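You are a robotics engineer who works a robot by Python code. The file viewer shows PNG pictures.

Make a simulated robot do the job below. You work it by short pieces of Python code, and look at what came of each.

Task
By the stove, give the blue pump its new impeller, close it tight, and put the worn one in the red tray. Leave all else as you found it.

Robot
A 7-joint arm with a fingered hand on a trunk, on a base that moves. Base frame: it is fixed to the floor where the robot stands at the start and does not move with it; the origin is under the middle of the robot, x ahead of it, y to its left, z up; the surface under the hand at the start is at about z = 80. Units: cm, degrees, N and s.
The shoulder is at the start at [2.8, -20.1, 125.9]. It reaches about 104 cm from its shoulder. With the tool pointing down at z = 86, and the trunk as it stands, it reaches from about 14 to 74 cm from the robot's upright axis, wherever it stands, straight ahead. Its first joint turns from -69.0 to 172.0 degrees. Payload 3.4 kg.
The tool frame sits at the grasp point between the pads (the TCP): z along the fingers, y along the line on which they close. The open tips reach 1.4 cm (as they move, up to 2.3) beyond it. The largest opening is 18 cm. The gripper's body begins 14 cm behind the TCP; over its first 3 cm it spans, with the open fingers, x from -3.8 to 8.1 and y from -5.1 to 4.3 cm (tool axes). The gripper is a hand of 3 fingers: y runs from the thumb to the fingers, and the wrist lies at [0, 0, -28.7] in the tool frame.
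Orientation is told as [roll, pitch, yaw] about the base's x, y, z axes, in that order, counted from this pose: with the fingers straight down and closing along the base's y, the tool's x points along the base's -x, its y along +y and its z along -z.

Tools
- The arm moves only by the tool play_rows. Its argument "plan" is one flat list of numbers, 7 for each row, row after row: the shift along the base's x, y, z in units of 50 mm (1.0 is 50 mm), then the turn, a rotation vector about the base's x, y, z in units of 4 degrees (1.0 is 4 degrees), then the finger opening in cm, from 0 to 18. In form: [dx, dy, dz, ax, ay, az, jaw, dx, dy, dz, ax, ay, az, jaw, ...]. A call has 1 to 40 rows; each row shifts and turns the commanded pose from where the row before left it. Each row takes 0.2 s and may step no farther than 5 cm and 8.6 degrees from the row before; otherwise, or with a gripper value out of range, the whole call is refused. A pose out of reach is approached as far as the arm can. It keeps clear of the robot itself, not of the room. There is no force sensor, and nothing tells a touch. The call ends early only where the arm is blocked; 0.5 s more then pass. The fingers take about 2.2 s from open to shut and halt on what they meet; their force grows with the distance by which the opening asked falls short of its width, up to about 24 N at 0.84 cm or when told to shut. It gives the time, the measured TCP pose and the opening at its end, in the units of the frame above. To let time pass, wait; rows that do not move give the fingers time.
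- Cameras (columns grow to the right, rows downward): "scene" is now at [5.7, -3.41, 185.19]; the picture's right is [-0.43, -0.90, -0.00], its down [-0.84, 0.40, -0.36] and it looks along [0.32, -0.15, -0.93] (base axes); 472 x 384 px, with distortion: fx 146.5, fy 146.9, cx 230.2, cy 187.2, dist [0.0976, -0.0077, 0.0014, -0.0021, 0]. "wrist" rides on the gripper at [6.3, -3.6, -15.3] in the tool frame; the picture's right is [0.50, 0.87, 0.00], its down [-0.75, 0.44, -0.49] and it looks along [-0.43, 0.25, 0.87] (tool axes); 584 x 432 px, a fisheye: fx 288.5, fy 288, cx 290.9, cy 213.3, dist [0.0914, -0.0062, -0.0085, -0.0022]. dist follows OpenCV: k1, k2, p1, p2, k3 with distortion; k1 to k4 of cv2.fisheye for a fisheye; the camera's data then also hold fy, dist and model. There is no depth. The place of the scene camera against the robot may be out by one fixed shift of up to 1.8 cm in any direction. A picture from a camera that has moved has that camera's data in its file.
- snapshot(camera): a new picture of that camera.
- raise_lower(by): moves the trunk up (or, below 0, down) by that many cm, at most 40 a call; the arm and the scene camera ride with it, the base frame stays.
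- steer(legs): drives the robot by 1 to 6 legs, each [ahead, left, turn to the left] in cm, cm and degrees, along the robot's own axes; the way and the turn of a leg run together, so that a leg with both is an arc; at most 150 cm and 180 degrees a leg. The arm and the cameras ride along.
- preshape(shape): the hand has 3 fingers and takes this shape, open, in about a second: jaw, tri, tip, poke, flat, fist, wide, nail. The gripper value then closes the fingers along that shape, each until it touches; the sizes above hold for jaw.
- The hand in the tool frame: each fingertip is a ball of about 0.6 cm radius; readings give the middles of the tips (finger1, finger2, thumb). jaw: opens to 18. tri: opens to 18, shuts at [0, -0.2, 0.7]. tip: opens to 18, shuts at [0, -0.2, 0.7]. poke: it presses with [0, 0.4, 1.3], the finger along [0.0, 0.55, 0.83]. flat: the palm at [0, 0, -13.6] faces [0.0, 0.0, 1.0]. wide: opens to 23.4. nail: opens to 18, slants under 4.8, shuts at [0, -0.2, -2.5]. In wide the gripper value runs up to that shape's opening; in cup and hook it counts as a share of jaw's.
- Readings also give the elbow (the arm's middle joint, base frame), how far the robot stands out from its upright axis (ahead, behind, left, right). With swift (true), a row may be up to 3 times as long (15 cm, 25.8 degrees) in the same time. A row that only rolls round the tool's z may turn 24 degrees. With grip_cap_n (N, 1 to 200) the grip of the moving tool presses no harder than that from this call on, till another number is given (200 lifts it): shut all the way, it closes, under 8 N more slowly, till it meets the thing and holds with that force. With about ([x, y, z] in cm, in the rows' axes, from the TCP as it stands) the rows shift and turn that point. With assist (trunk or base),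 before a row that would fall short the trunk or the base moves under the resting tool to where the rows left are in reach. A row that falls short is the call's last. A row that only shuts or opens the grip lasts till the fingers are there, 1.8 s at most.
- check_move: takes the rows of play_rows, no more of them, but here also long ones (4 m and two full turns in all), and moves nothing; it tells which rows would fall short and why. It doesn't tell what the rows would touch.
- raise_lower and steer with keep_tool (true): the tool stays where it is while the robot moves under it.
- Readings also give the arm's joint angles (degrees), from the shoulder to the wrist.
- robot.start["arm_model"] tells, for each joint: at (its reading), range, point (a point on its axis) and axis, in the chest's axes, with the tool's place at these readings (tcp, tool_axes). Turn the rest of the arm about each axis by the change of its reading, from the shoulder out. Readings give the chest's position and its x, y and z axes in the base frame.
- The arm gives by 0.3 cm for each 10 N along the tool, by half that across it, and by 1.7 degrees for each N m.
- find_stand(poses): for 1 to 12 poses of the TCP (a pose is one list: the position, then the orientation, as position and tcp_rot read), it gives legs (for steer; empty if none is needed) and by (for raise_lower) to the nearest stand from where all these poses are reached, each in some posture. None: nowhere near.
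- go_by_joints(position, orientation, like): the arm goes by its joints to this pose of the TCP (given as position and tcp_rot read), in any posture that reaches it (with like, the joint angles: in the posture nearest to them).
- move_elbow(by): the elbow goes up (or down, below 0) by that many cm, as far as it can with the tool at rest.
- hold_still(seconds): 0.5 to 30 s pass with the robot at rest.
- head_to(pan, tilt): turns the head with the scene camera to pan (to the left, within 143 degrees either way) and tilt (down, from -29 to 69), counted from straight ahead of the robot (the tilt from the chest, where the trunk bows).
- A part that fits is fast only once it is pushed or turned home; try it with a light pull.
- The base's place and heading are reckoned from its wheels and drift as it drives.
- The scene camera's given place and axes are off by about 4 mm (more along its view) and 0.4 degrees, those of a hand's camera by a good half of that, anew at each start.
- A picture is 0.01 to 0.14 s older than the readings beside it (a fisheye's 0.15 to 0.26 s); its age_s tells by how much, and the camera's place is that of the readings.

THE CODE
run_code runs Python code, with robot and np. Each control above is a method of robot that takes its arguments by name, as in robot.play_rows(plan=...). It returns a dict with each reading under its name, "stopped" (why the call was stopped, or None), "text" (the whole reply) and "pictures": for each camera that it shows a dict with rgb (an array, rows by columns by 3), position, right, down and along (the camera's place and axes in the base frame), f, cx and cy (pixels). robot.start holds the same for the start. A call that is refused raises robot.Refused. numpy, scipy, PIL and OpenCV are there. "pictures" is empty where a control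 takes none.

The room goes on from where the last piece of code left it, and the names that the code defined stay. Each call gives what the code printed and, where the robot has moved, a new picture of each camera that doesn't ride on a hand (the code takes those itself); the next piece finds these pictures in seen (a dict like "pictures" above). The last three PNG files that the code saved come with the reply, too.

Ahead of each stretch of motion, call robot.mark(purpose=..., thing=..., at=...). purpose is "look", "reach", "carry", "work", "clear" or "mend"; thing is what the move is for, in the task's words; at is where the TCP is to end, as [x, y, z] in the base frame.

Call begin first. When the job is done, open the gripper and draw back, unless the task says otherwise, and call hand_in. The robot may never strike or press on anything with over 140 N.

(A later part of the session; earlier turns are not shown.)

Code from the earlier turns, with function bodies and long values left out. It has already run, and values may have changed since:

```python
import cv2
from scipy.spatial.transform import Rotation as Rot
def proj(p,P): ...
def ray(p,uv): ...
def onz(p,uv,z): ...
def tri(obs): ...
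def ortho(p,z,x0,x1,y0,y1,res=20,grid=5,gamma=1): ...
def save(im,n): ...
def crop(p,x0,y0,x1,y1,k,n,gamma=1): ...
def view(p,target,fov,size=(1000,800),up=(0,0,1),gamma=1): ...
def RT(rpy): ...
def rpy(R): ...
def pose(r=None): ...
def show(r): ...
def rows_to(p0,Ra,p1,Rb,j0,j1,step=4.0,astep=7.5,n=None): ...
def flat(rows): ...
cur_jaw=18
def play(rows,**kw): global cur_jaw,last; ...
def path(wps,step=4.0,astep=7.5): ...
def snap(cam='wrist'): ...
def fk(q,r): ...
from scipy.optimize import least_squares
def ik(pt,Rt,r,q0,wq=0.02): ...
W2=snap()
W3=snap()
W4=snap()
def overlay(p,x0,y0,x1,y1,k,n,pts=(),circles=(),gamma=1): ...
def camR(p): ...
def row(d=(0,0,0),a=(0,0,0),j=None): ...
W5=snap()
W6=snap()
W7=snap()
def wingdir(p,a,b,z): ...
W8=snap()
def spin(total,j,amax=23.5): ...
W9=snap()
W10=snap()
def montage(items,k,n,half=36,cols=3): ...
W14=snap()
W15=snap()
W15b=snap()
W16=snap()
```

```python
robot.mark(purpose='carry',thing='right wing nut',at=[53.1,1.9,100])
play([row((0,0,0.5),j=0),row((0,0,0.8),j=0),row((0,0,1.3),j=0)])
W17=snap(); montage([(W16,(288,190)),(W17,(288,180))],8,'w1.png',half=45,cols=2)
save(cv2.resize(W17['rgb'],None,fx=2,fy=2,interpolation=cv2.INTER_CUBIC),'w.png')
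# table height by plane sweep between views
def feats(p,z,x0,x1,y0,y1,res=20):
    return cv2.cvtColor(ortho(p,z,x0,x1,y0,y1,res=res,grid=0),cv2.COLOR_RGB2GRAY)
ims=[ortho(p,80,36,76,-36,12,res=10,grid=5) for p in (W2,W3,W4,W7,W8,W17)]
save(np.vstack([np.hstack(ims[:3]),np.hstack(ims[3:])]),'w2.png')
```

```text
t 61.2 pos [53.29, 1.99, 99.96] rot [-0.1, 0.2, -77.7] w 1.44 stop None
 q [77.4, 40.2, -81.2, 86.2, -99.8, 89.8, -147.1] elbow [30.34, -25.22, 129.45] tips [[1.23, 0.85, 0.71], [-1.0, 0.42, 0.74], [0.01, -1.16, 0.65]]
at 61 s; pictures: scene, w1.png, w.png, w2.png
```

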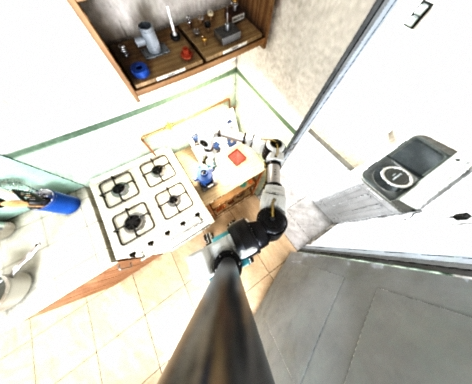

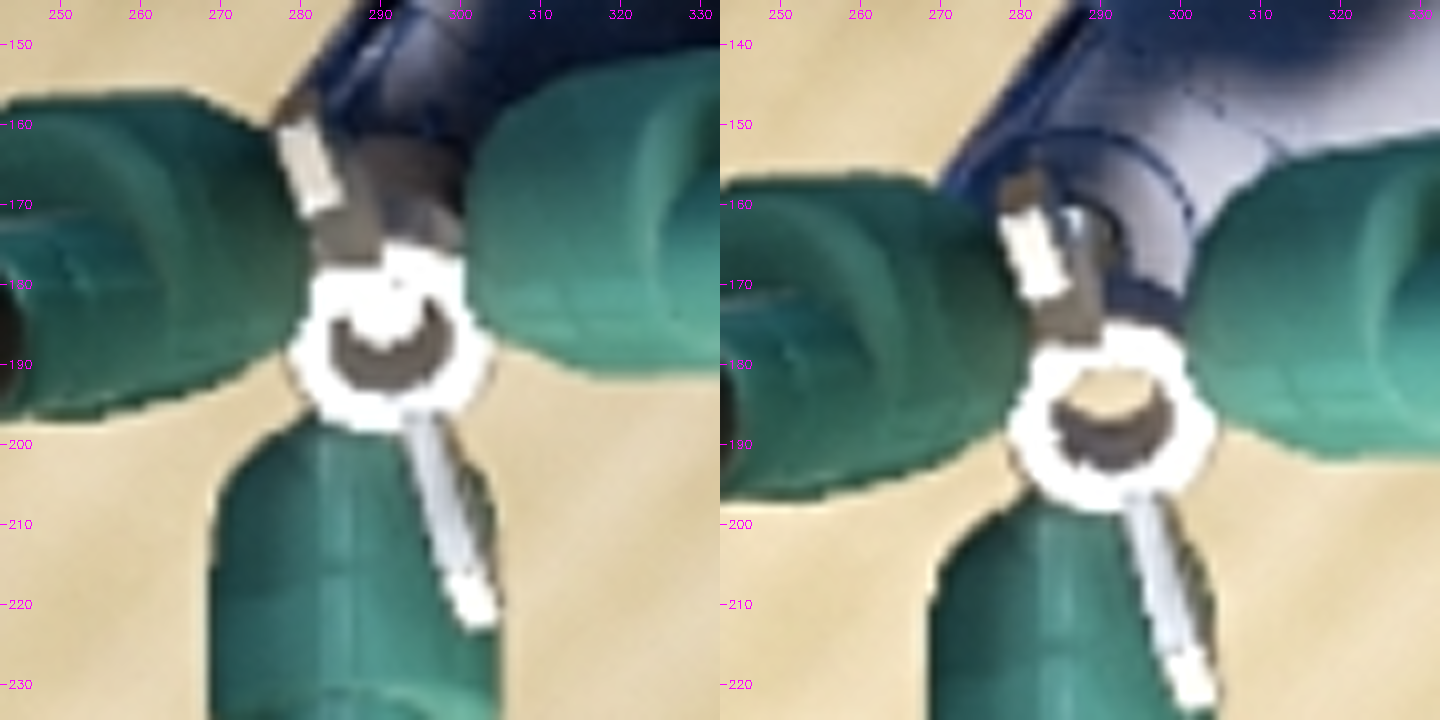

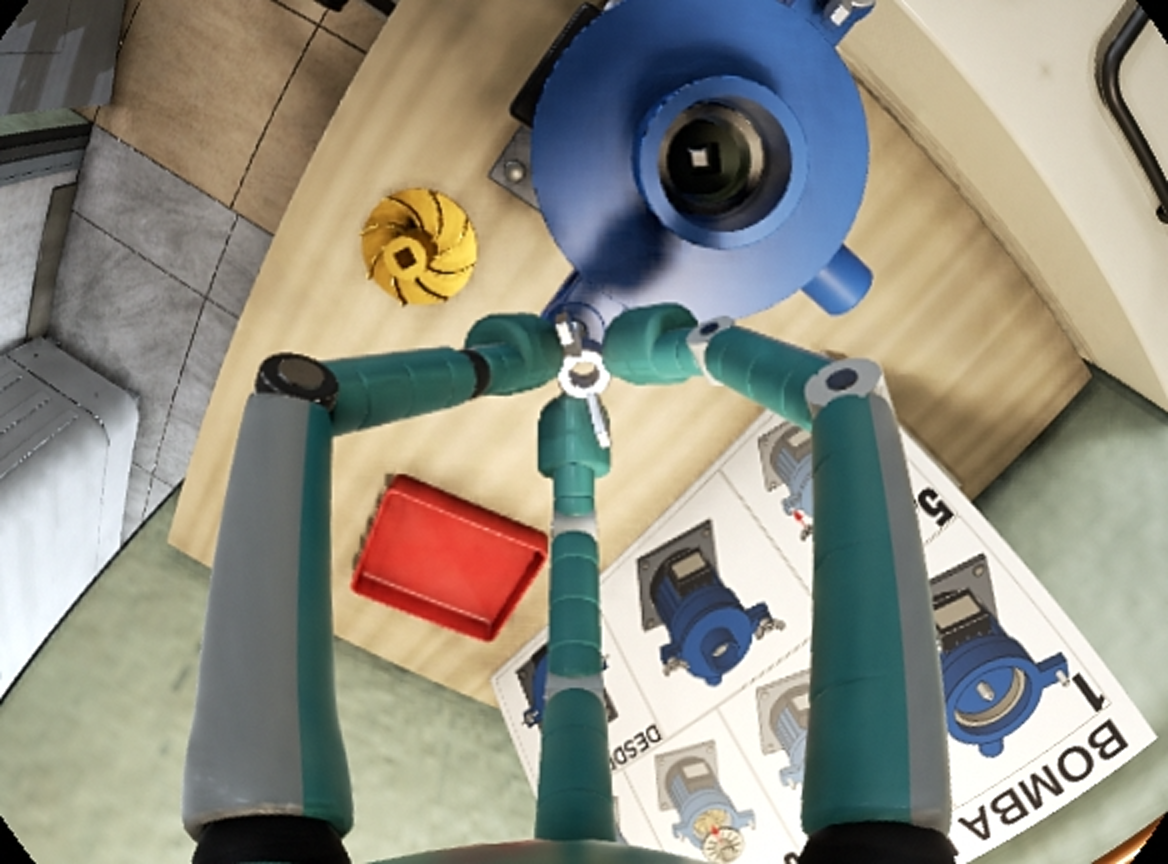

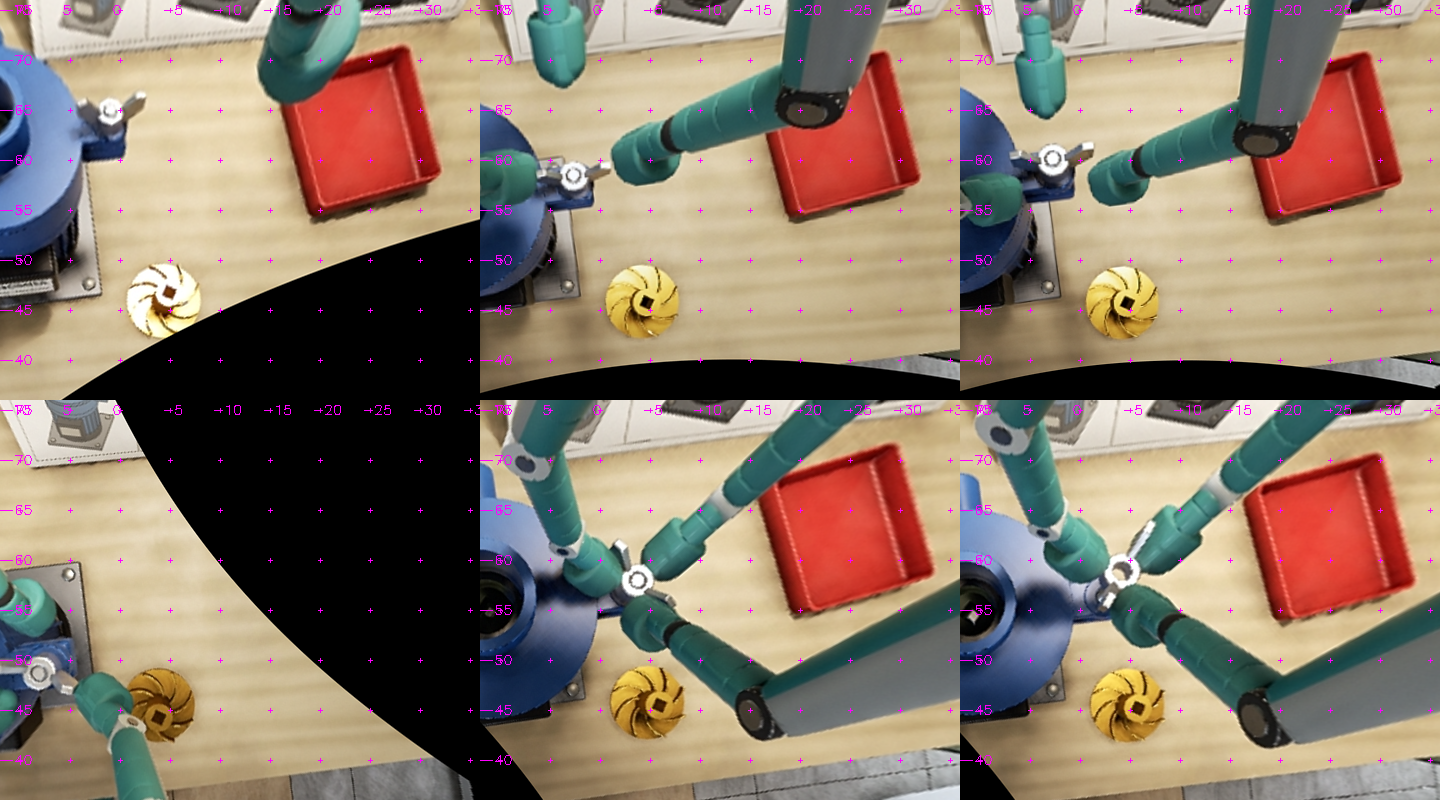

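```python
from scipy.interpolate import CubicSpline
def curve(pts,dyaw=0,j1=None,n=None,step=3.0,ease=True,jfrac=(0,1),yfrac=(0,1),p0=None,rsm=0.25):
    # flowing path through way points (corners rounded), with a turn about z and a change of opening spread along it
    P=np.array([pose()[0] if p0 is None else p0]+[list(x) for x in pts],float)
    for it in range(3):
        Q=[P[0]]
        for i in range(1,len(P)-1):
            Q+= [P[i]+(P[i-1]-P[i])*min(rsm,3.0/ max(np.linalg.norm(P[i-1]-P[i]),1e-6)),P[i]+(P[i+1]-P[i])*min(rsm,3.0/max(np.linalg.norm(P[i+1]-P[i]),1e-6))]
        P=np.array(Q+[P[-1]])
    s=np.r_[0,np.cumsum(np.linalg.norm(np.diff(P,axis=0),axis=1))];L=s[-1]
    n=n or int(np.ceil(max(L/step+2,abs(dyaw)/8.3/(yfrac[1]-yfrac[0]))))
    w=np.ones(n)
    if ease and n>=5: w[0]=.5;w[-2]=.6;w[-1]=.3
    u=np.r_[0,np.cumsum(w)]/w.sum()*L
    X=np.stack([np.interp(u,s,P[:,k]) for k in range(3)],1)
    t=np.arange(n+1)/n
    Y=dyaw*np.clip((t-yfrac[0])/(yfrac[1]-yfrac[0]),0,1)
    j1=cur_jaw if j1 is None else j1
    J=cur_jaw+(j1-cur_jaw)*np.clip((t-jfrac[0])/(jfrac[1]-jfrac[0]),0,1)
    return [row(X[i+1]-X[i],(0,0,Y[i+1]-Y[i]),J[i+1]) for i in range(n)]
rows=curve([(58,-3,100),(64,-3.5,93),(64,-3.5,82.2)],dyaw=-120)
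print(len(rows),robot.check_move(plan=flat(rows))['text'])
robot.mark(purpose='carry',thing='right wing nut',at=[64,-3.5,81.4])
play(rows)
W18=snap(); crop(W18,220,125,370,265,7,'w1.png');save(cv2.resize(W18['rgb'],None,fx=2,fy=2,interpolation=cv2.INTER_CUBIC),'w.png')
```

```text
15 every row is in reach
fingertips at the last pose, as now bent (base frame): [[64.8, -4.7, 81.5], [62.8, -3.7, 81.5], [64.2, -2.4, 81.6]]
t 64.7 pos [63.81, -3.51, 82.33] rot [-0.2, 0.2, 162.6] w 1.43 stop None
 q [65.1, 26.9, -77.6, 46.0, -107.0, 74.8, -53.5] elbow [32.38, -17.24, 121.47] tips [[1.23, 0.85, 0.71], [-1.0, 0.29, 0.67], [0.01, -1.16, 0.65]]
at 65 s; pictures: scene, w1.png, w.png
```

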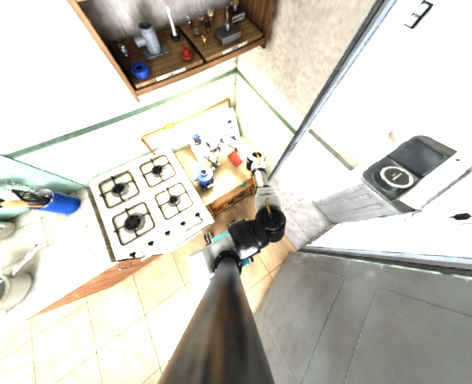

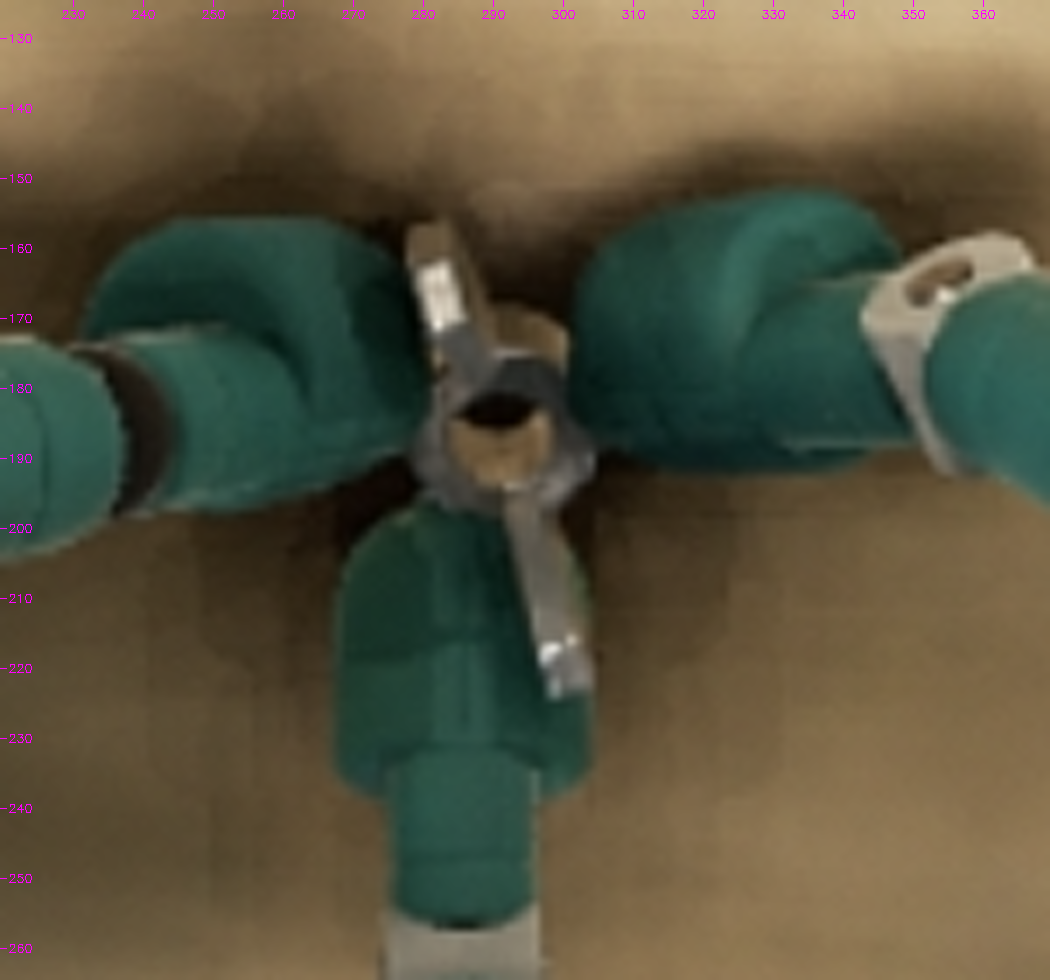

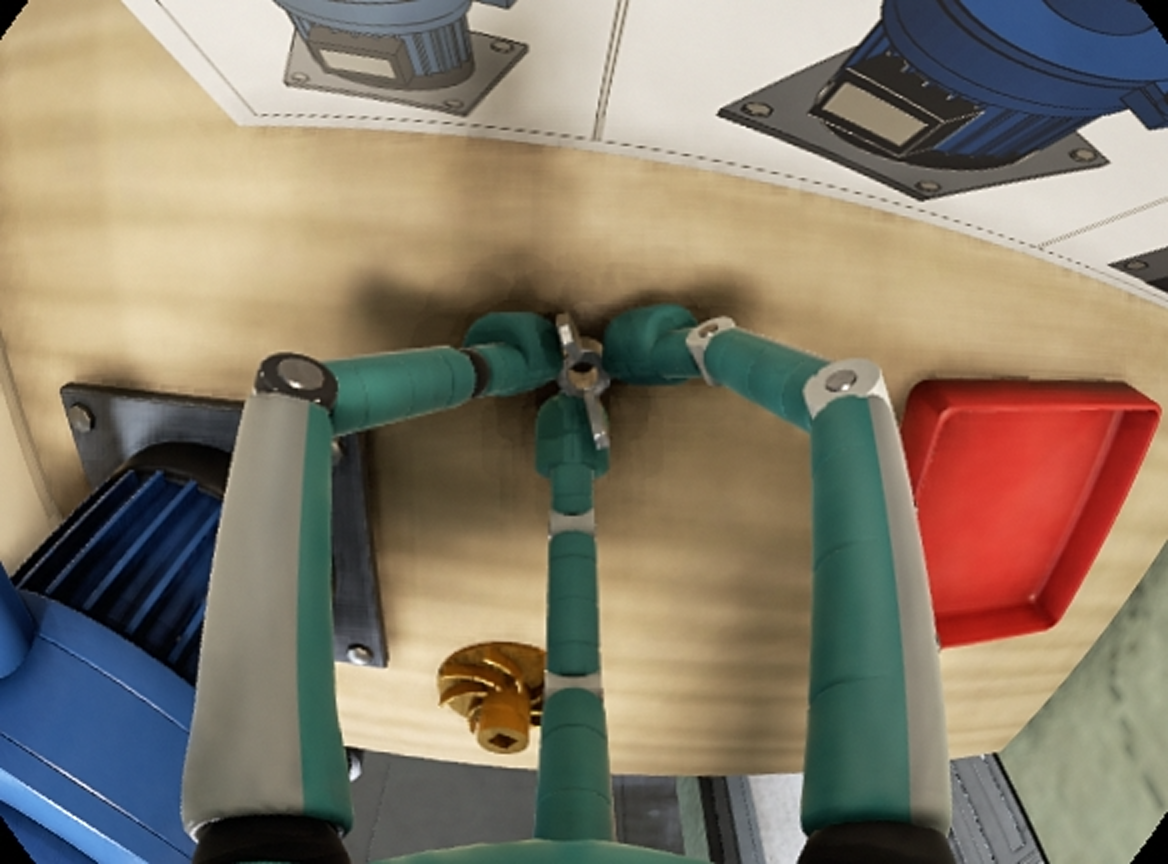

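```python
print('imp',tri([(W2,(245.7,27.5)),(W3,(244.5,51.3)),(W4,(235.7,56)),(W6,(389.8,132.6)),(W17,(202,129.3)),(W18,(251.5,369.5))]))
print('plate',tri([(W2,(288.5,49.5)),(W3,(299.5,63.5)),(W4,(297.5,69.3)),(W17,(244,88)),(W18,(192.5,333.3))]))
print('sheet',tri([(W2,(259.5,174)),(W3,(319.7,234.5)),(W4,(321.3,253.7)),(W6,(143.5,91.5)),(W18,(120,62.3))]))
print('table corner',tri([(W3,(11.5,31)),(W17,(84,271.5)),(W18,(500,375.5))]))
crop(W18,205,305,295,390,10,'w1.png')
```

```text
imp (array([45.73920349, -4.02485696, 83.456223  ]), [array([0.9, 0.5]), array([ 0.3, -1.3]), array([-0.3,  0.3]), array([ 0.3, -0.6]), array([ 3.9, -2.3]), array([4.8, 3. ])])
plate (array([46.37794048,  2.07311731, 80.8949878 ]), [array([0. , 0.4]), array([ 0.5, -0.8]), array([0.9, 0.1]), array([ 3.6, -1.4]), array([5.2, 2.4])])
sheet (array([69.23719313,  8.44538396, 80.68322912]), [array([1.5, 0.7]), array([-0.5, -1.2]), array([-0.3,  0.2]), array([-1.6, -3.4]), array([-1.5,  3.2])])
table corner (array([ 41.86615235, -39.66800147,  81.23686219]), [array([-0.1, -1.6]), array([ 2.3, -2.7]), array([3.8, 2. ])])
at 65 s; pictures: w1.png
```

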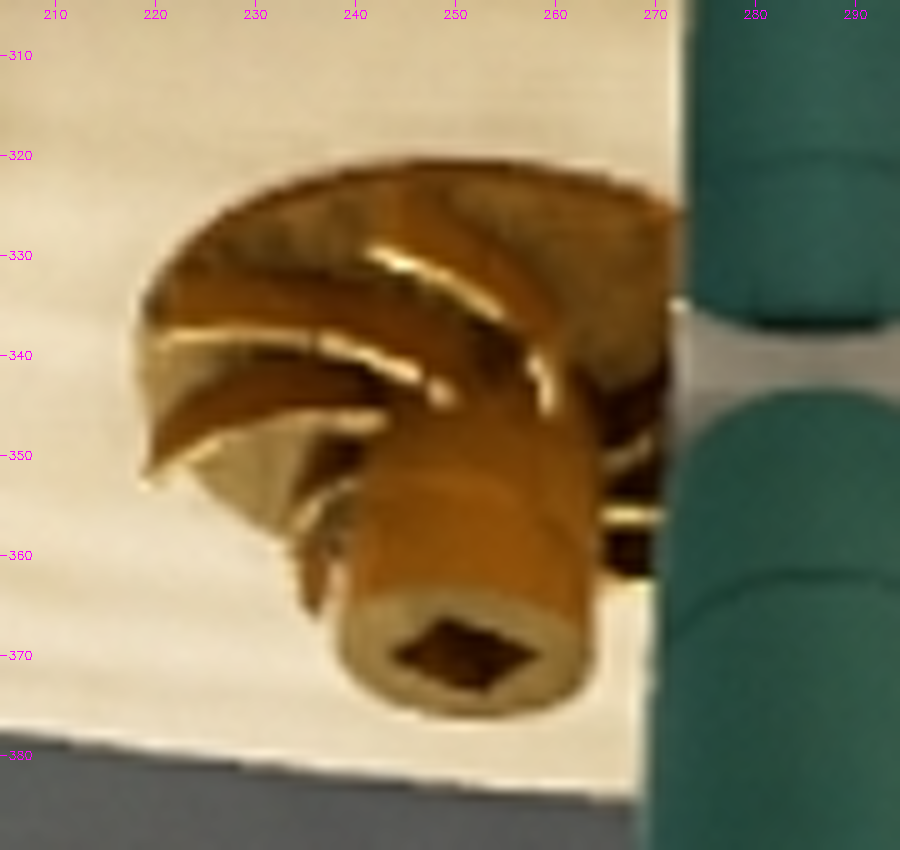

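```python
PIC={'W2':W2,'W3':W3,'W4':W4,'W5':W5,'W6':W6,'W7':W7,'W8':W8,'W9':W9,'W10':W10,'W17':W17,'W18':W18}
for nm in ('W7','W8'): save(cv2.resize(PIC[nm]['rgb'],None,fx=2,fy=2,interpolation=cv2.INTER_CUBIC),nm+'.png')
OBS={
'imp':{'W2':(245.7,27.5),'W3':(244.5,51.3),'W4':(235.7,56),'W6':(389.8,132.6),'W17':(202,129.3),'W18':(251,370)},
'plate':{'W2':(288.5,49.5),'W3':(299.5,63.5),'W4':(297.5,69.3),'W17':(244,88),'W18':(192.5,333.3)},
'sheet':{'W2':(259.5,174),'W3':(319.7,234.5),'W4':(321.3,253.7),'W6':(143.5,91.5),'W18':(120,62.3)},
'tcorner':{'W3':(11.5,31),'W17':(84,271.5),'W18':(500,375.5)},
'studR':{'W2':(235,137.7),'W3':(290.8,158.3),'W4':(288.4,187.3),'W5':(287.4,190.3),'W7':(288.4,190.2),'W8':(288.8,191.2),'W9':(289.4,191.6),'W10':(290.9,188.3)},
'studL':{'W2':(359.5,190),'W3':(476.5,166),'W4':(499,191),'W6':(205.5,321.5)},
'bolt1':{'W2':(292,60),'W3':(308.5,73.5),'W4':(308.3,79.5),'W17':(256.5,86),'W18':(179.5,327)},
}
def adj(p,m,e=np.zeros(6)):
    Rc=camR(p); Rn=Rot.from_rotvec(np.radians(e[3:])).as_matrix()@Rc
    pos=p['position']+e[:3]+Rn@m[:3]; Rn=Rn@Rot.from_rotvec(np.radians(m[3:6])).as_matrix()
    q=dict(p);q['position']=pos;q['right'],q['down'],q['along']=Rn.T; return q
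def BA(verbose=True):
    names=[n for n in PIC if any(n in o for o in OBS.values())]; pts=[k for k in OBS if len(OBS[k])>=2]
    X0=np.array([tri([(PIC[n],uv) for n,uv in OBS[k].items()])[0] for k in pts])
    def f(x):
        m=x[:6];E=x[6:6+6*len(names)].reshape(-1,6);X=x[6+6*len(names):].reshape(-1,3)
        res=[m[:3]/0.2,m[3:]/0.25,(E[:,:3]/0.1).ravel(),(E[:,3:]/0.2).ravel()]
        for n,e in zip(names,E):
            ks=[i for i,k in enumerate(pts) if n in OBS[k]]
            if ks: res.append(((proj(adj(PIC[n],m,e),X[ks])-np.array([OBS[pts[i]][n] for i in ks]))/0.6).ravel())
        return np.concatenate(res)
    s=least_squares(f,np.r_[np.zeros(6+6*len(names)),X0.ravel()],loss='soft_l1',f_scale=2)
    x=s.x;m=x[:6];E=x[6:6+6*len(names)].reshape(-1,6);X=x[6+6*len(names):].reshape(-1,3)
    sd=np.sqrt(np.diag(np.linalg.inv(s.jac.T@s.jac)))
    CAM={n:adj(PIC[n],m,e) for n,e in zip(names,E)}
    if verbose:
        print('mount',m.round(2),'+-',sd[:6].round(2),'cost',s.cost)
        for i,k in enumerate(pts): print(k,X[i].round(2),sd[6+6*len(names)+3*i:][:3].round(2),'maxres',max(np.abs(proj(CAM[n],X[i])[0]-uv).max() for n,uv in OBS[k].items()).round(1))
    return m,dict(zip(pts,X)),CAM,dict(zip(names,E))
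M,PT,CAM,ERR=BA()
for n in ERR: print(n,ERR[n].round(2))
```

```text
mount [ 0.1  -0.05 -0.05  0.41  0.18 -0.05] +- [0.08 0.12 0.18 0.17 0.18 0.22] cost 22.12790616129056
imp [45.53 -4.14 82.87] [0.09 0.08 0.27] maxres 0.5
plate [46.12  2.09 80.29] [0.09 0.08 0.29] maxres 0.6
sheet [69.42  8.64 79.83] [0.13 0.13 0.34] maxres 0.8
tcorner [ 41.62 -41.02  80.12] [0.24 0.41 0.34] maxres 0.2
studR [53.1   2.   95.54] [0.06 0.05 0.26] maxres 0.2
studL [51.21 17.69 95.19] [0.1  0.14 0.24] maxres 0.8
bolt1 [47.08  3.3  80.57] [0.09 0.08 0.29] maxres 0.6
W2 [-0.02  0.02  0.    0.07 -0.05  0.26]
W3 [ 0.05 -0.06 -0.08 -0.15  0.1  -0.13]
W4 [ 0.06 -0.06  0.06 -0.1  -0.03 -0.  ]
W5 [-0.01  0.08  0.    0.09  0.01  0.04]
W6 [ 0.06  0.03  0.09  0.08 -0.02 -0.44]
W7 [ 0.02 -0.01 -0.01 -0.02 -0.03 -0.  ]
W8 [-0.07  0.01 -0.02  0.02  0.08 -0.02]
W9 [-0.04  0.08 -0.01  0.08  0.05  0.04]
W10 [-0.05 -0.03 -0.   -0.04  0.06 -0.03]
W17 [ 0.02  0.05 -0.05  0.21 -0.05 -0.05]
W18 [-0.02 -0.12  0.03 -0.06 -0.04  0.69]
at 65 s; pictures: W7.png, W8.png
```

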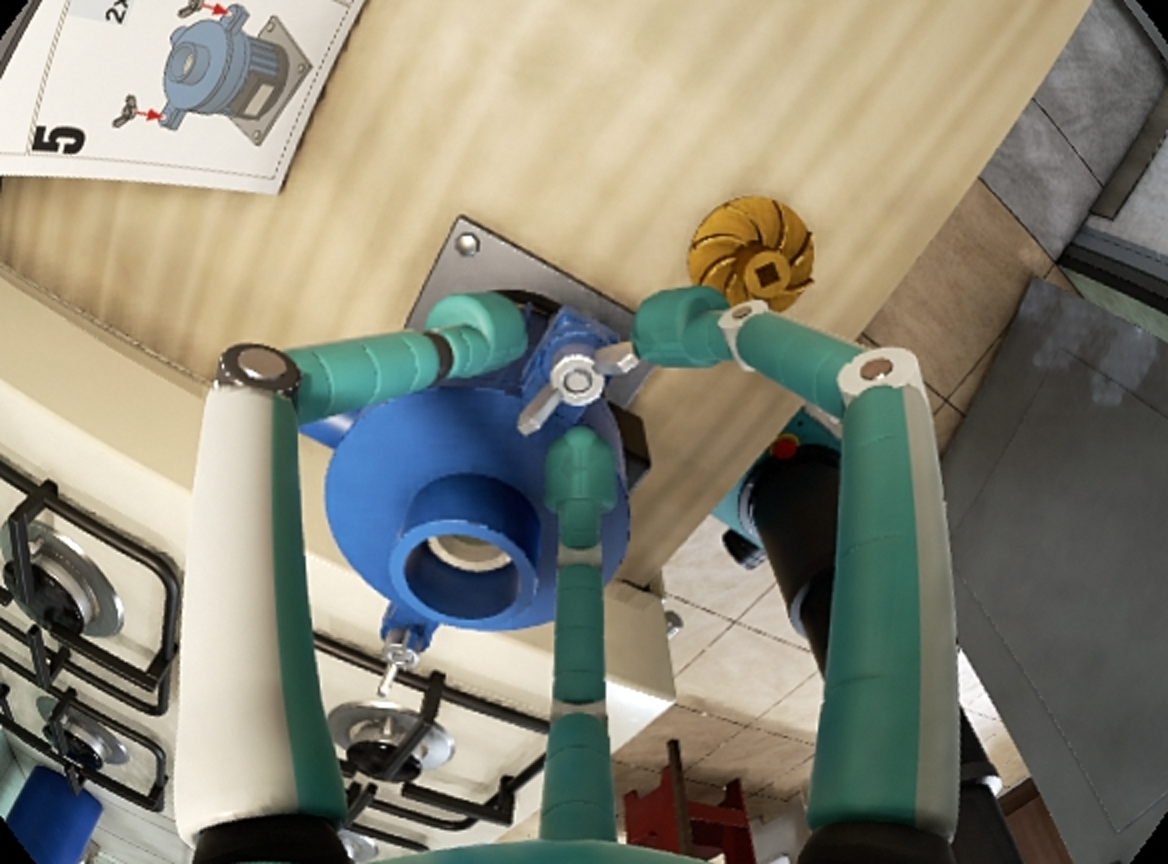

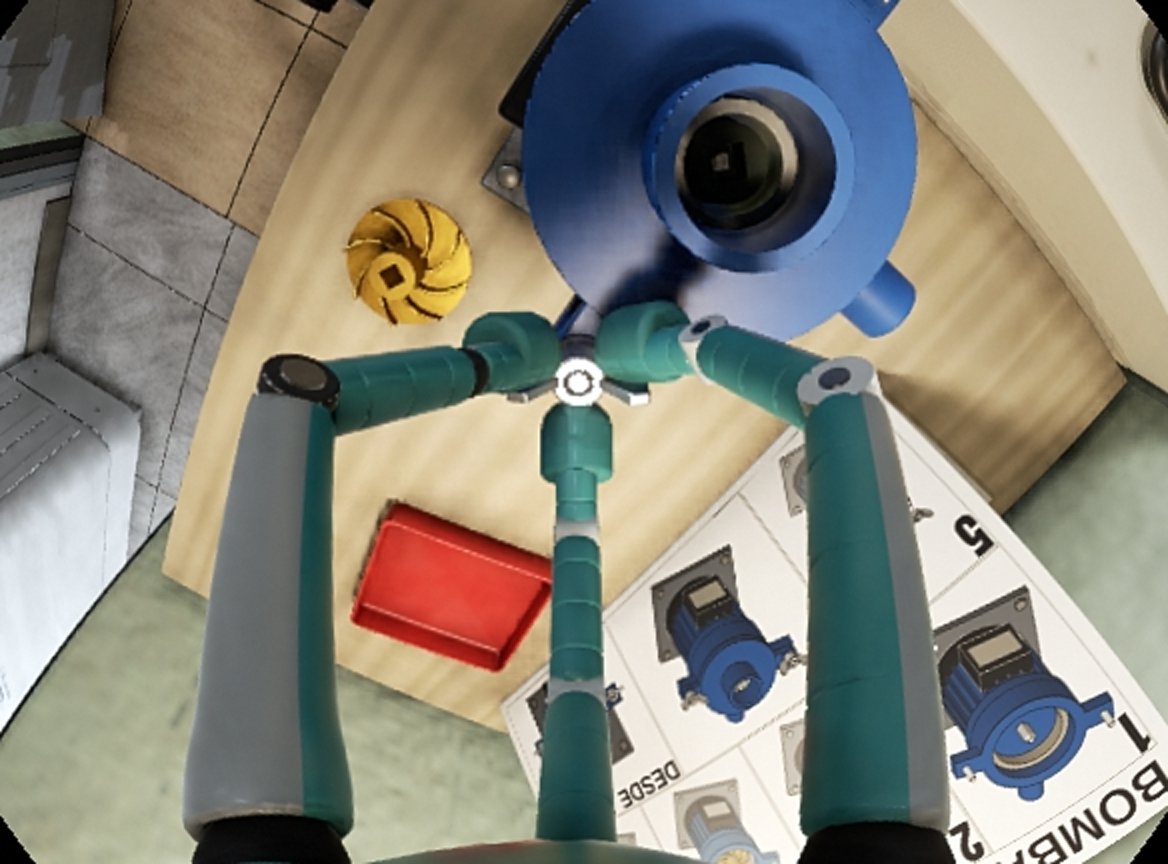

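```python
play([row((0,0,-0.5),j=0),row((0,0,-0.3),j=0),row((0,0,-0.15),j=0),row(j=0)])
W19=snap()
robot.mark(purpose='clear',thing='right wing nut',at=[64,-3.5,81.4])
play([row(j=3.0)])
W20=snap(); montage([(W19,(288,190)),(W20,(288,190))],8,'w1.png',half=45,cols=2)
```

```text
t 66.0 pos [63.86, -3.45, 81.55] rot [-0.2, 0.3, 162.7] w 1.34 stop None
 q [64.5, 26.3, -77.6, 44.6, -107.1, 73.9, -54.3] elbow [32.23, -17.18, 121.17] tips [[1.01, 0.8, 0.68], [-1.0, 0.29, 0.67], [0.02, -1.19, 0.69]]
t 67.7 pos [63.91, -3.55, 81.33] rot [-0.1, 0.2, 162.6] w 2.92 stop None
 q [64.5, 26.2, -77.6, 44.4, -107.1, 73.9, -54.4] elbow [32.23, -17.18, 121.17] tips [[1.26, 0.7, 0.49], [-1.72, 0.99, 0.5], [-0.06, -1.56, 0.6]]
at 68 s; pictures: scene, w1.png
```

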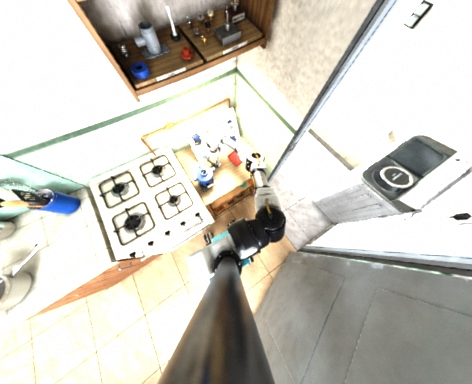

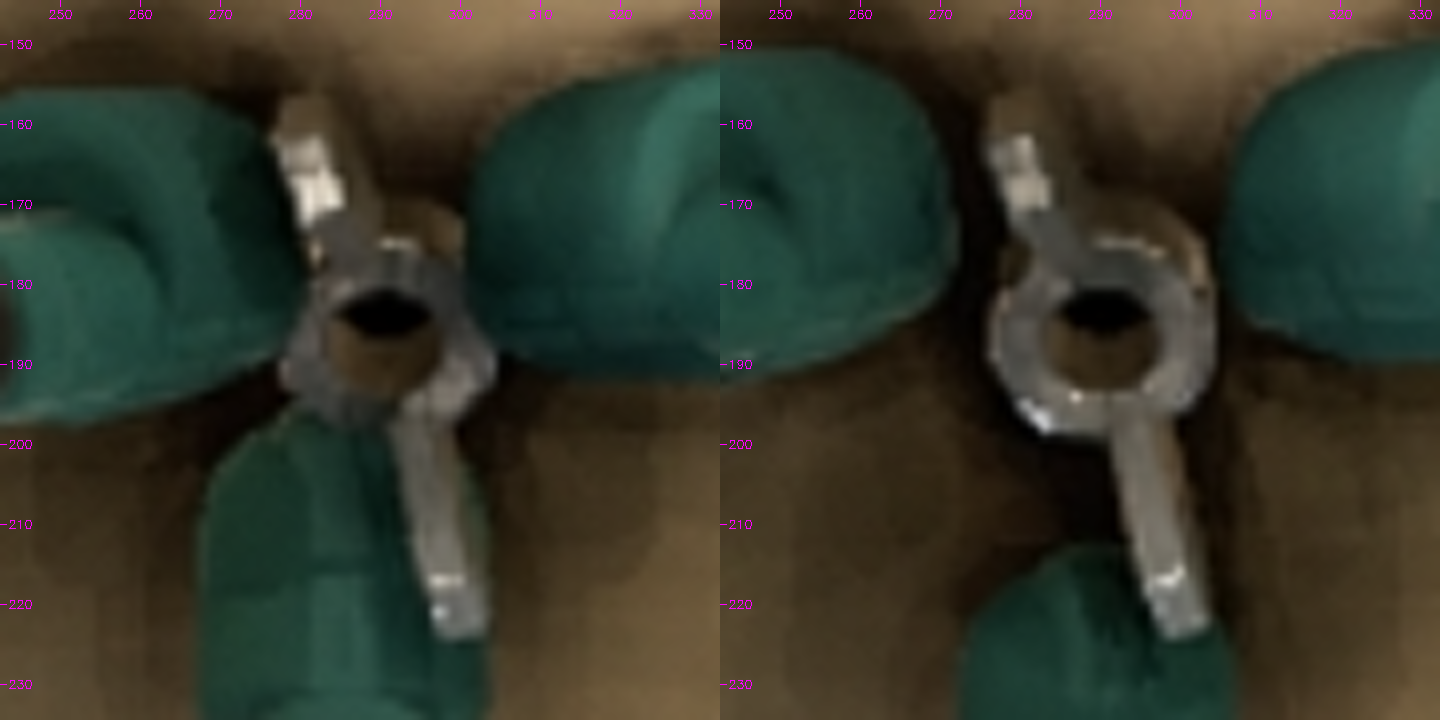

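```python
for n,a,b in [('W2',(346,190),(372,202)),('W3',(465,169.5),(499.5,172))]:
    print(wingdir(CAM[n],a,b,96.5))
robot.mark(purpose='clear',thing='right wing nut',at=[63.9,-3.5,85])
play([row((0,0,0.3),j=4.0),row(j=4.8),row((0,0,1.2),j=4.8),row((0,0,2.0),j=4.8)])
W21=snap(); crop(W21,220,105,370,245,5,'w1.png')
```

```text
(np.float64(96.34990605454314), np.float64(3.5809896104457484), array([51.14051366, 17.550877  , 96.5       ]))
(np.float64(97.1915836144096), np.float64(3.541018325774632), array([51.15752916, 17.53973   , 96.5       ]))
t 69.8 pos [63.82, -3.81, 84.92] rot [-0.1, 0.3, 162.6] w 4.87 stop None
 q [66.7, 28.6, -77.5, 49.1, -106.6, 77.0, -52.3] elbow [32.4, -18.37, 122.47] tips [[2.63, 1.57, 0.73], [-2.75, 1.48, 0.7], [-0.04, -3.11, 0.68]]
at 70 s; pictures: scene, w1.png
```

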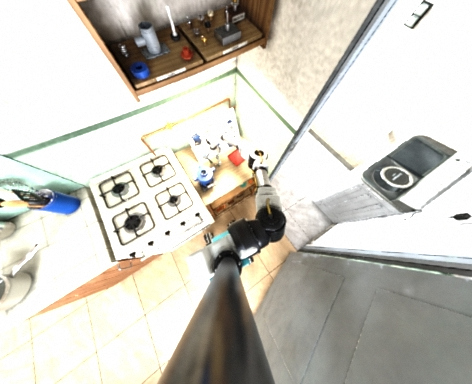

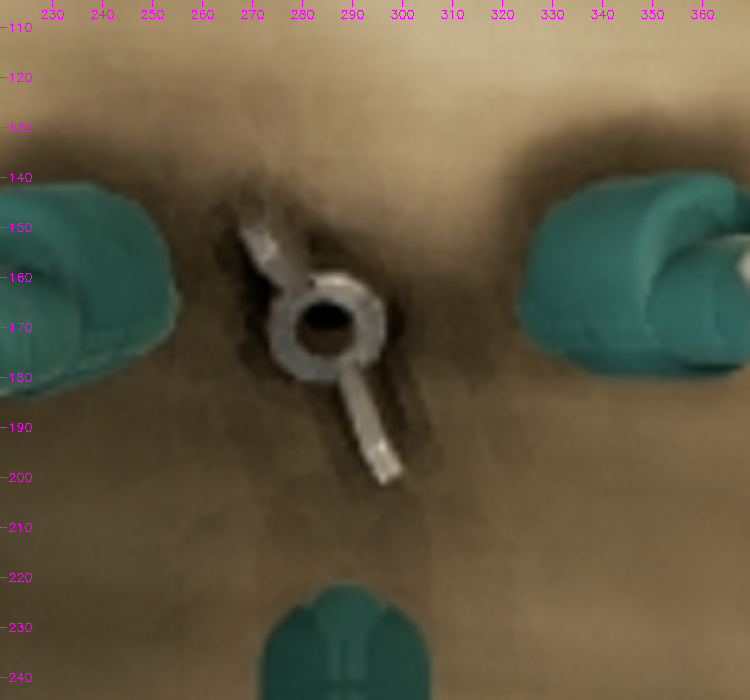

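```python
rows=curve([(63,-3.5,102),(51.15,17.6,103),(51.15,17.6,98.6)],dyaw=-23.2-162.6,j1=4.0)
print(len(rows),robot.check_move(plan=flat(rows))['text'])
robot.mark(purpose='reach',thing='left wing nut of the blue pump',at=[51.15,17.6,96.3])
play(rows)
W22=snap(); montage([(W4,(288,180)),(W22,(288,180))],8,'w1.png',half=45,cols=2);save(cv2.resize(W22['rgb'],None,fx=2,fy=2,interpolation=cv2.INTER_CUBIC),'w.png')
```

```text
23 every row is in reach
fingertips at the last pose, as now bent (base frame): [[49.5, 20.3, 97.8], [54.3, 18.2, 97.8], [50.0, 15.0, 97.8]]
t 74.9 pos [51.21, 17.87, 98.58] rot [-0.1, 0.2, -23.2] w 4.09 stop None
 q [66.8, 19.6, -67.1, 82.1, -114.4, 100.5, 169.1] elbow [34.15, -13.1, 122.35] tips [[2.25, 1.4, 0.66], [-2.28, 1.33, 0.65], [0.02, -2.6, 0.64]]
at 75 s; pictures: scene, w1.png, w.png
```

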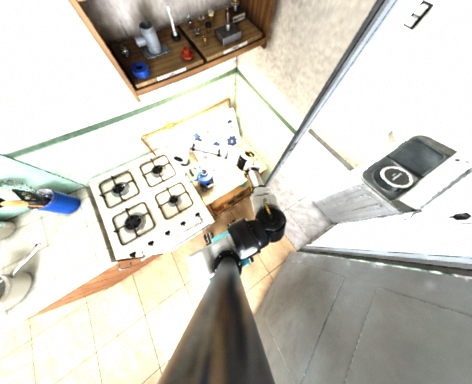

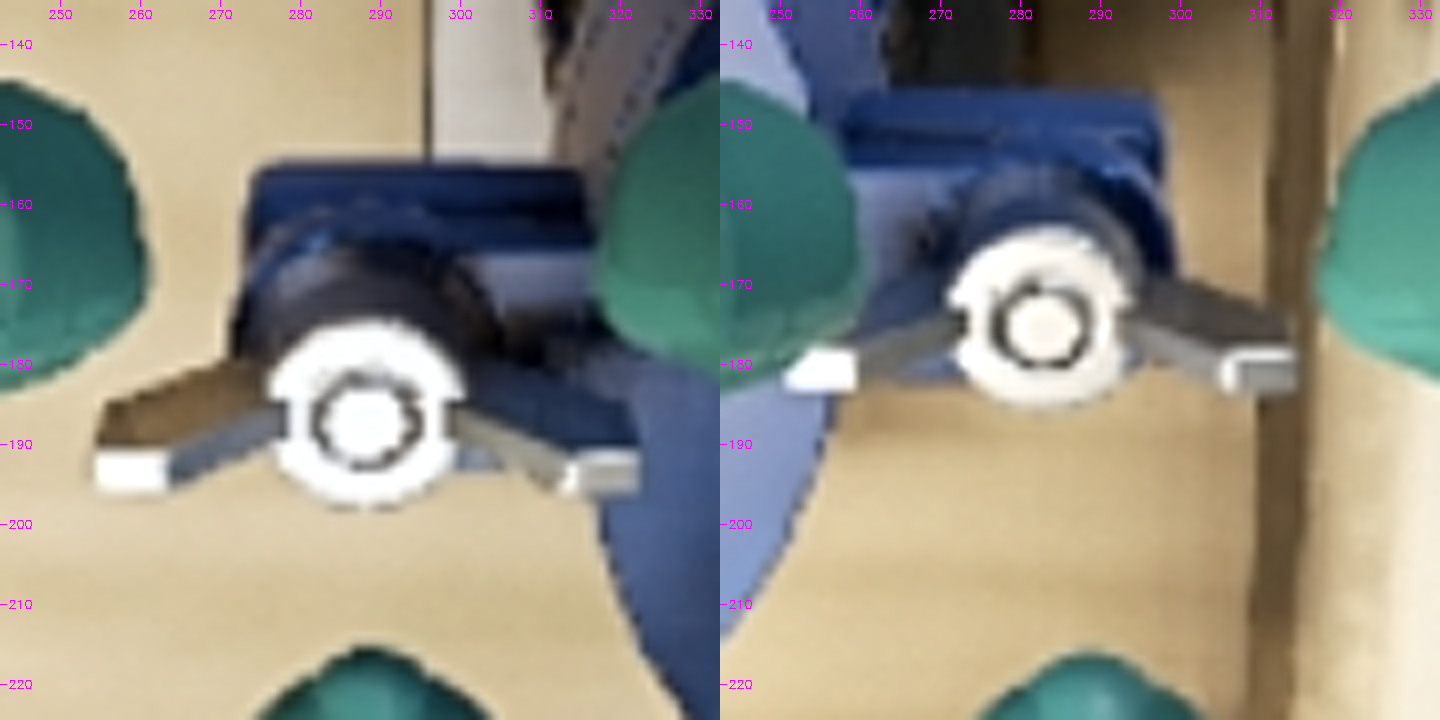

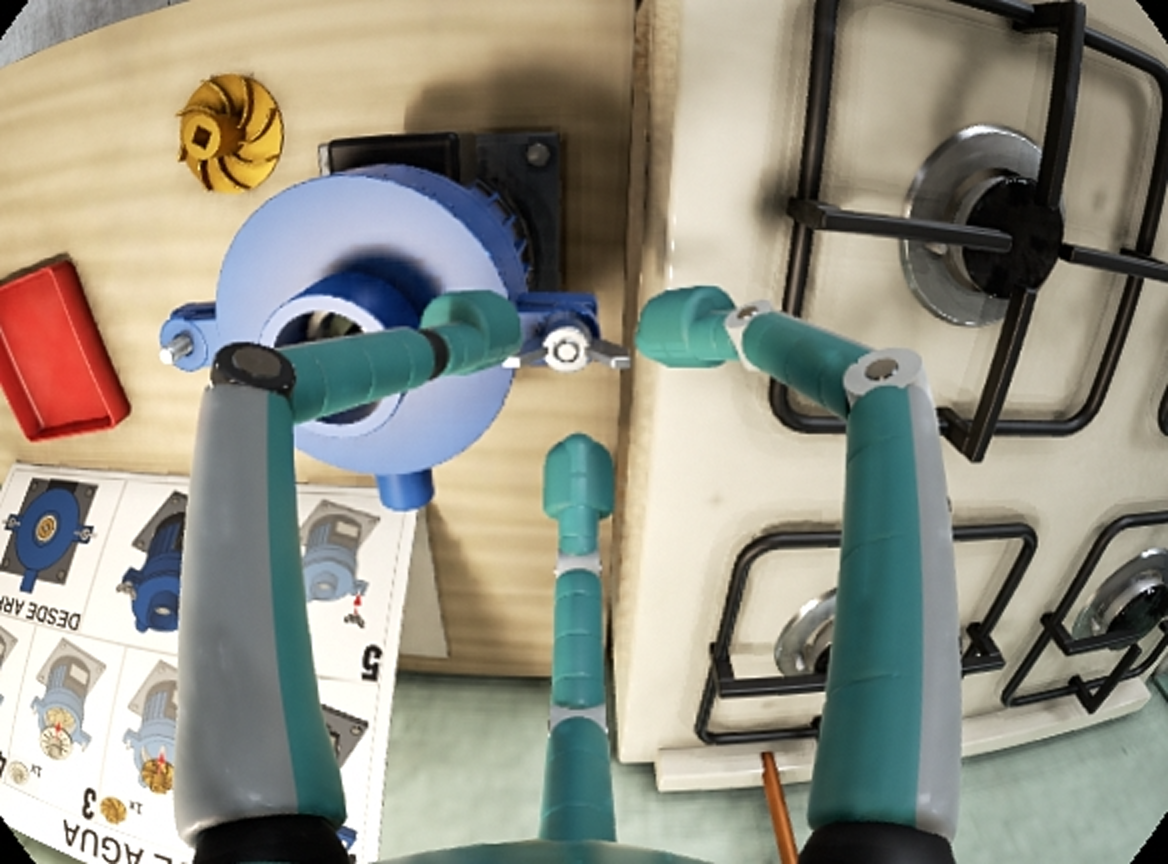

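```python
Hn=dict(W4); Hn['position']=np.array([6.3,-3.63,-15.3]); a=np.array([-0.4261,0.246,0.8706]);a/=np.linalg.norm(a); r=np.array([0.5,0.866,0]); r-=a*(a@r); r/=np.linalg.norm(r)
Hn['right'],Hn['down'],Hn['along']=r,np.cross(a,r),a
H=adj(Hn,M)
print(H['position'],proj(H,[[0,0,0],[0,0,0.7],[0,0,3]]))
print('tip2',proj(H,[-2.28,1.32,0.72]))
SP=3.55
def nutpose(a,b,hub=None):
    zs=np.linspace(-3,12,1501); d=[np.linalg.norm(np.diff(onz(H,[a,b],z),axis=0)) for z in zs[::50]]
    z=np.interp(SP,d,zs[::50]); A,B=onz(H,[a,b],z); 
    ang=np.degrees(np.arctan2(*(B-A)[[1,0]]))
    out=dict(wingz=round(z,2),c=((A+B)/2)[:2].round(2),ang=round(ang,1))
    if hub is not None: out['hub']=onz(H,[hub],z+1.0)[0].round(2)
    return out
print('W4',nutpose((258.8,193.2),(317.8,193.4),(288.4,186.2)))
print('W5',nutpose((257.3,197.2),(317.6,197.5),(287.4,189.4)))
print('W8',nutpose((258.3,198.3),(319,199.3),(289,190.7)))
print('W20',nutpose((280.5,166.5),(298.5,220.5),(290.5,187)))
print('W21',nutpose((272,154),(296.3,197.5),(285,170)))
print('W22',nutpose((255,180.6),(309.8,180.8),(282.5,174.2)))
OBS['studL']['W22']=(282.7,175.3);OBS['studR']['W22']=(83.5,178.3);OBS['imp']['W22']=(101,68.7);PIC['W22']=W22
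crop(W22,60,145,120,205,12,'w1.png')
```

```text
[  6.40766543  -3.5724465  -15.31889157] [[288.1254864  195.82518461]
 [288.19676189 190.87660285]
 [288.40107698 176.85456889]]
tip2 [[288.33311307 227.3922238 ]]
W4 {'wingz': np.float64(0.38), 'c': array([-0.01,  0.01]), 'ang': np.float64(60.2), 'hub': array([0.01, 0.  , 1.38])}
W5 {'wingz': np.float64(-0.07), 'c': array([-0.08, -0.  ]), 'ang': np.float64(60.3), 'hub': array([-0.03, -0.04,  0.93])}
W8 {'wingz': np.float64(-0.21), 'c': array([-0.06,  0.07]), 'ang': np.float64(61.0), 'hub': array([-0.  ,  0.06,  0.79])}
W20 {'wingz': np.float64(-0.5), 'c': array([ 0.32, -0.06]), 'ang': np.float64(133.2), 'hub': array([ 0.37, -0.05,  0.5 ])}
W21 {'wingz': np.float64(2.8), 'c': array([-0.03, -0.28]), 'ang': np.float64(122.9), 'hub': array([ 0.05, -0.31,  3.8 ])}
W22 {'wingz': np.float64(1.95), 'c': array([-0.06, -0.41]), 'ang': np.float64(60.2), 'hub': array([-0.01, -0.45,  2.95])}
at 75 s; pictures: w1.png
```

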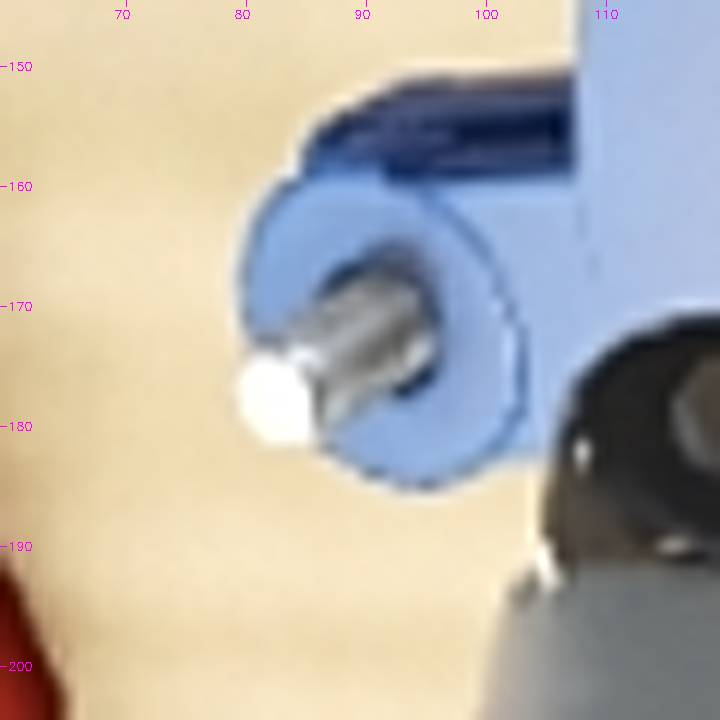

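```python
def tool2base(v):
    p,R=pose(); return R@np.array(v,float)
d=tool2base([-0.04,-0.43,0]);d[2]=0
robot.mark(purpose='reach',thing='left wing nut of the blue pump',at=list(np.round(pose()[0]+d+[0,0,-2.35],2)))
play([row(d*0.8+[0,0,-0.9],j=4.0),row(d*0.2+[0,0,-0.95],j=4.0),row((0,0,-0.5),j=4.0),row(j=0)],grip_cap_n=10)
W23=snap()
robot.mark(purpose='work',thing='left wing nut of the blue pump',at=list(pose()[0]))
play([row(a=(0,0,a),j=0) for a in (6,8,8,8)])
W24=snap(); montage([(W23,(288,190)),(W24,(288,190))],7,'w1.png',half=50,cols=2)
```

```text
t 77.6 pos [51.03, 17.46, 96.3] rot [-0.2, 0.2, -23.2] w 1.28 stop None
 q [65.0, 20.3, -68.0, 82.1, -115.5, 98.6, 168.6] elbow [33.57, -13.3, 121.18] tips [[1.01, 0.49, 0.64], [-1.24, 0.77, 0.74], [0.05, -1.11, 0.73]]
t 79.0 pos [51.11, 17.38, 96.26] rot [0.2, 0.3, 6.7] w 1.36 stop None
 q [67.0, 20.8, -71.0, 81.6, -112.9, 96.5, 139.4] elbow [34.07, -13.7, 122.02] tips [[0.92, 0.49, 0.62], [-1.16, 0.6, 0.69], [0.0, -1.04, 0.65]]
at 79 s; pictures: scene, w1.png
```

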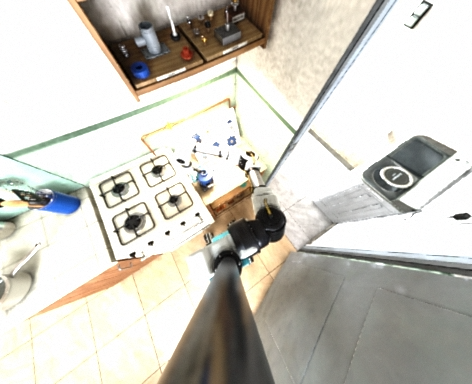

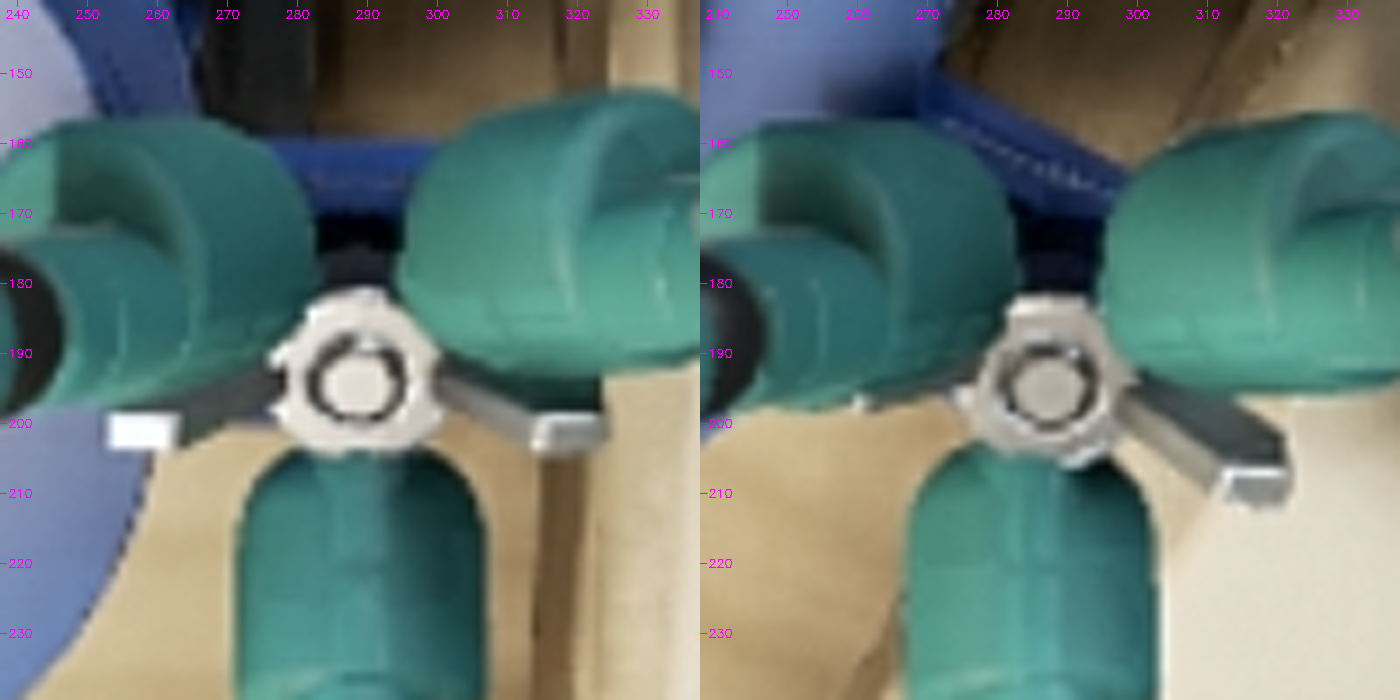

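```python
play([row(a=(0,0,10),j=0),row(a=(0,0,14),j=0)]+spin(246,0),grip_cap_n=8)
W25=snap(); montage([(W24,(288,190)),(W25,(288,190))],7,'w1.png',half=50,cols=2)
```

```text
t 82.3 pos [51.14, 17.46, 96.17] rot [0.1, 0.4, -83.2] w 1.32 stop None
 q [79.4, 22.3, -90.1, 81.3, -99.4, 84.1, -127.2] elbow [35.68, -14.43, 129.17] tips [[1.03, 0.64, 0.69], [-1.25, 0.68, 0.64], [0.04, -0.98, 0.69]]
at 82 s; pictures: scene, w1.png
```

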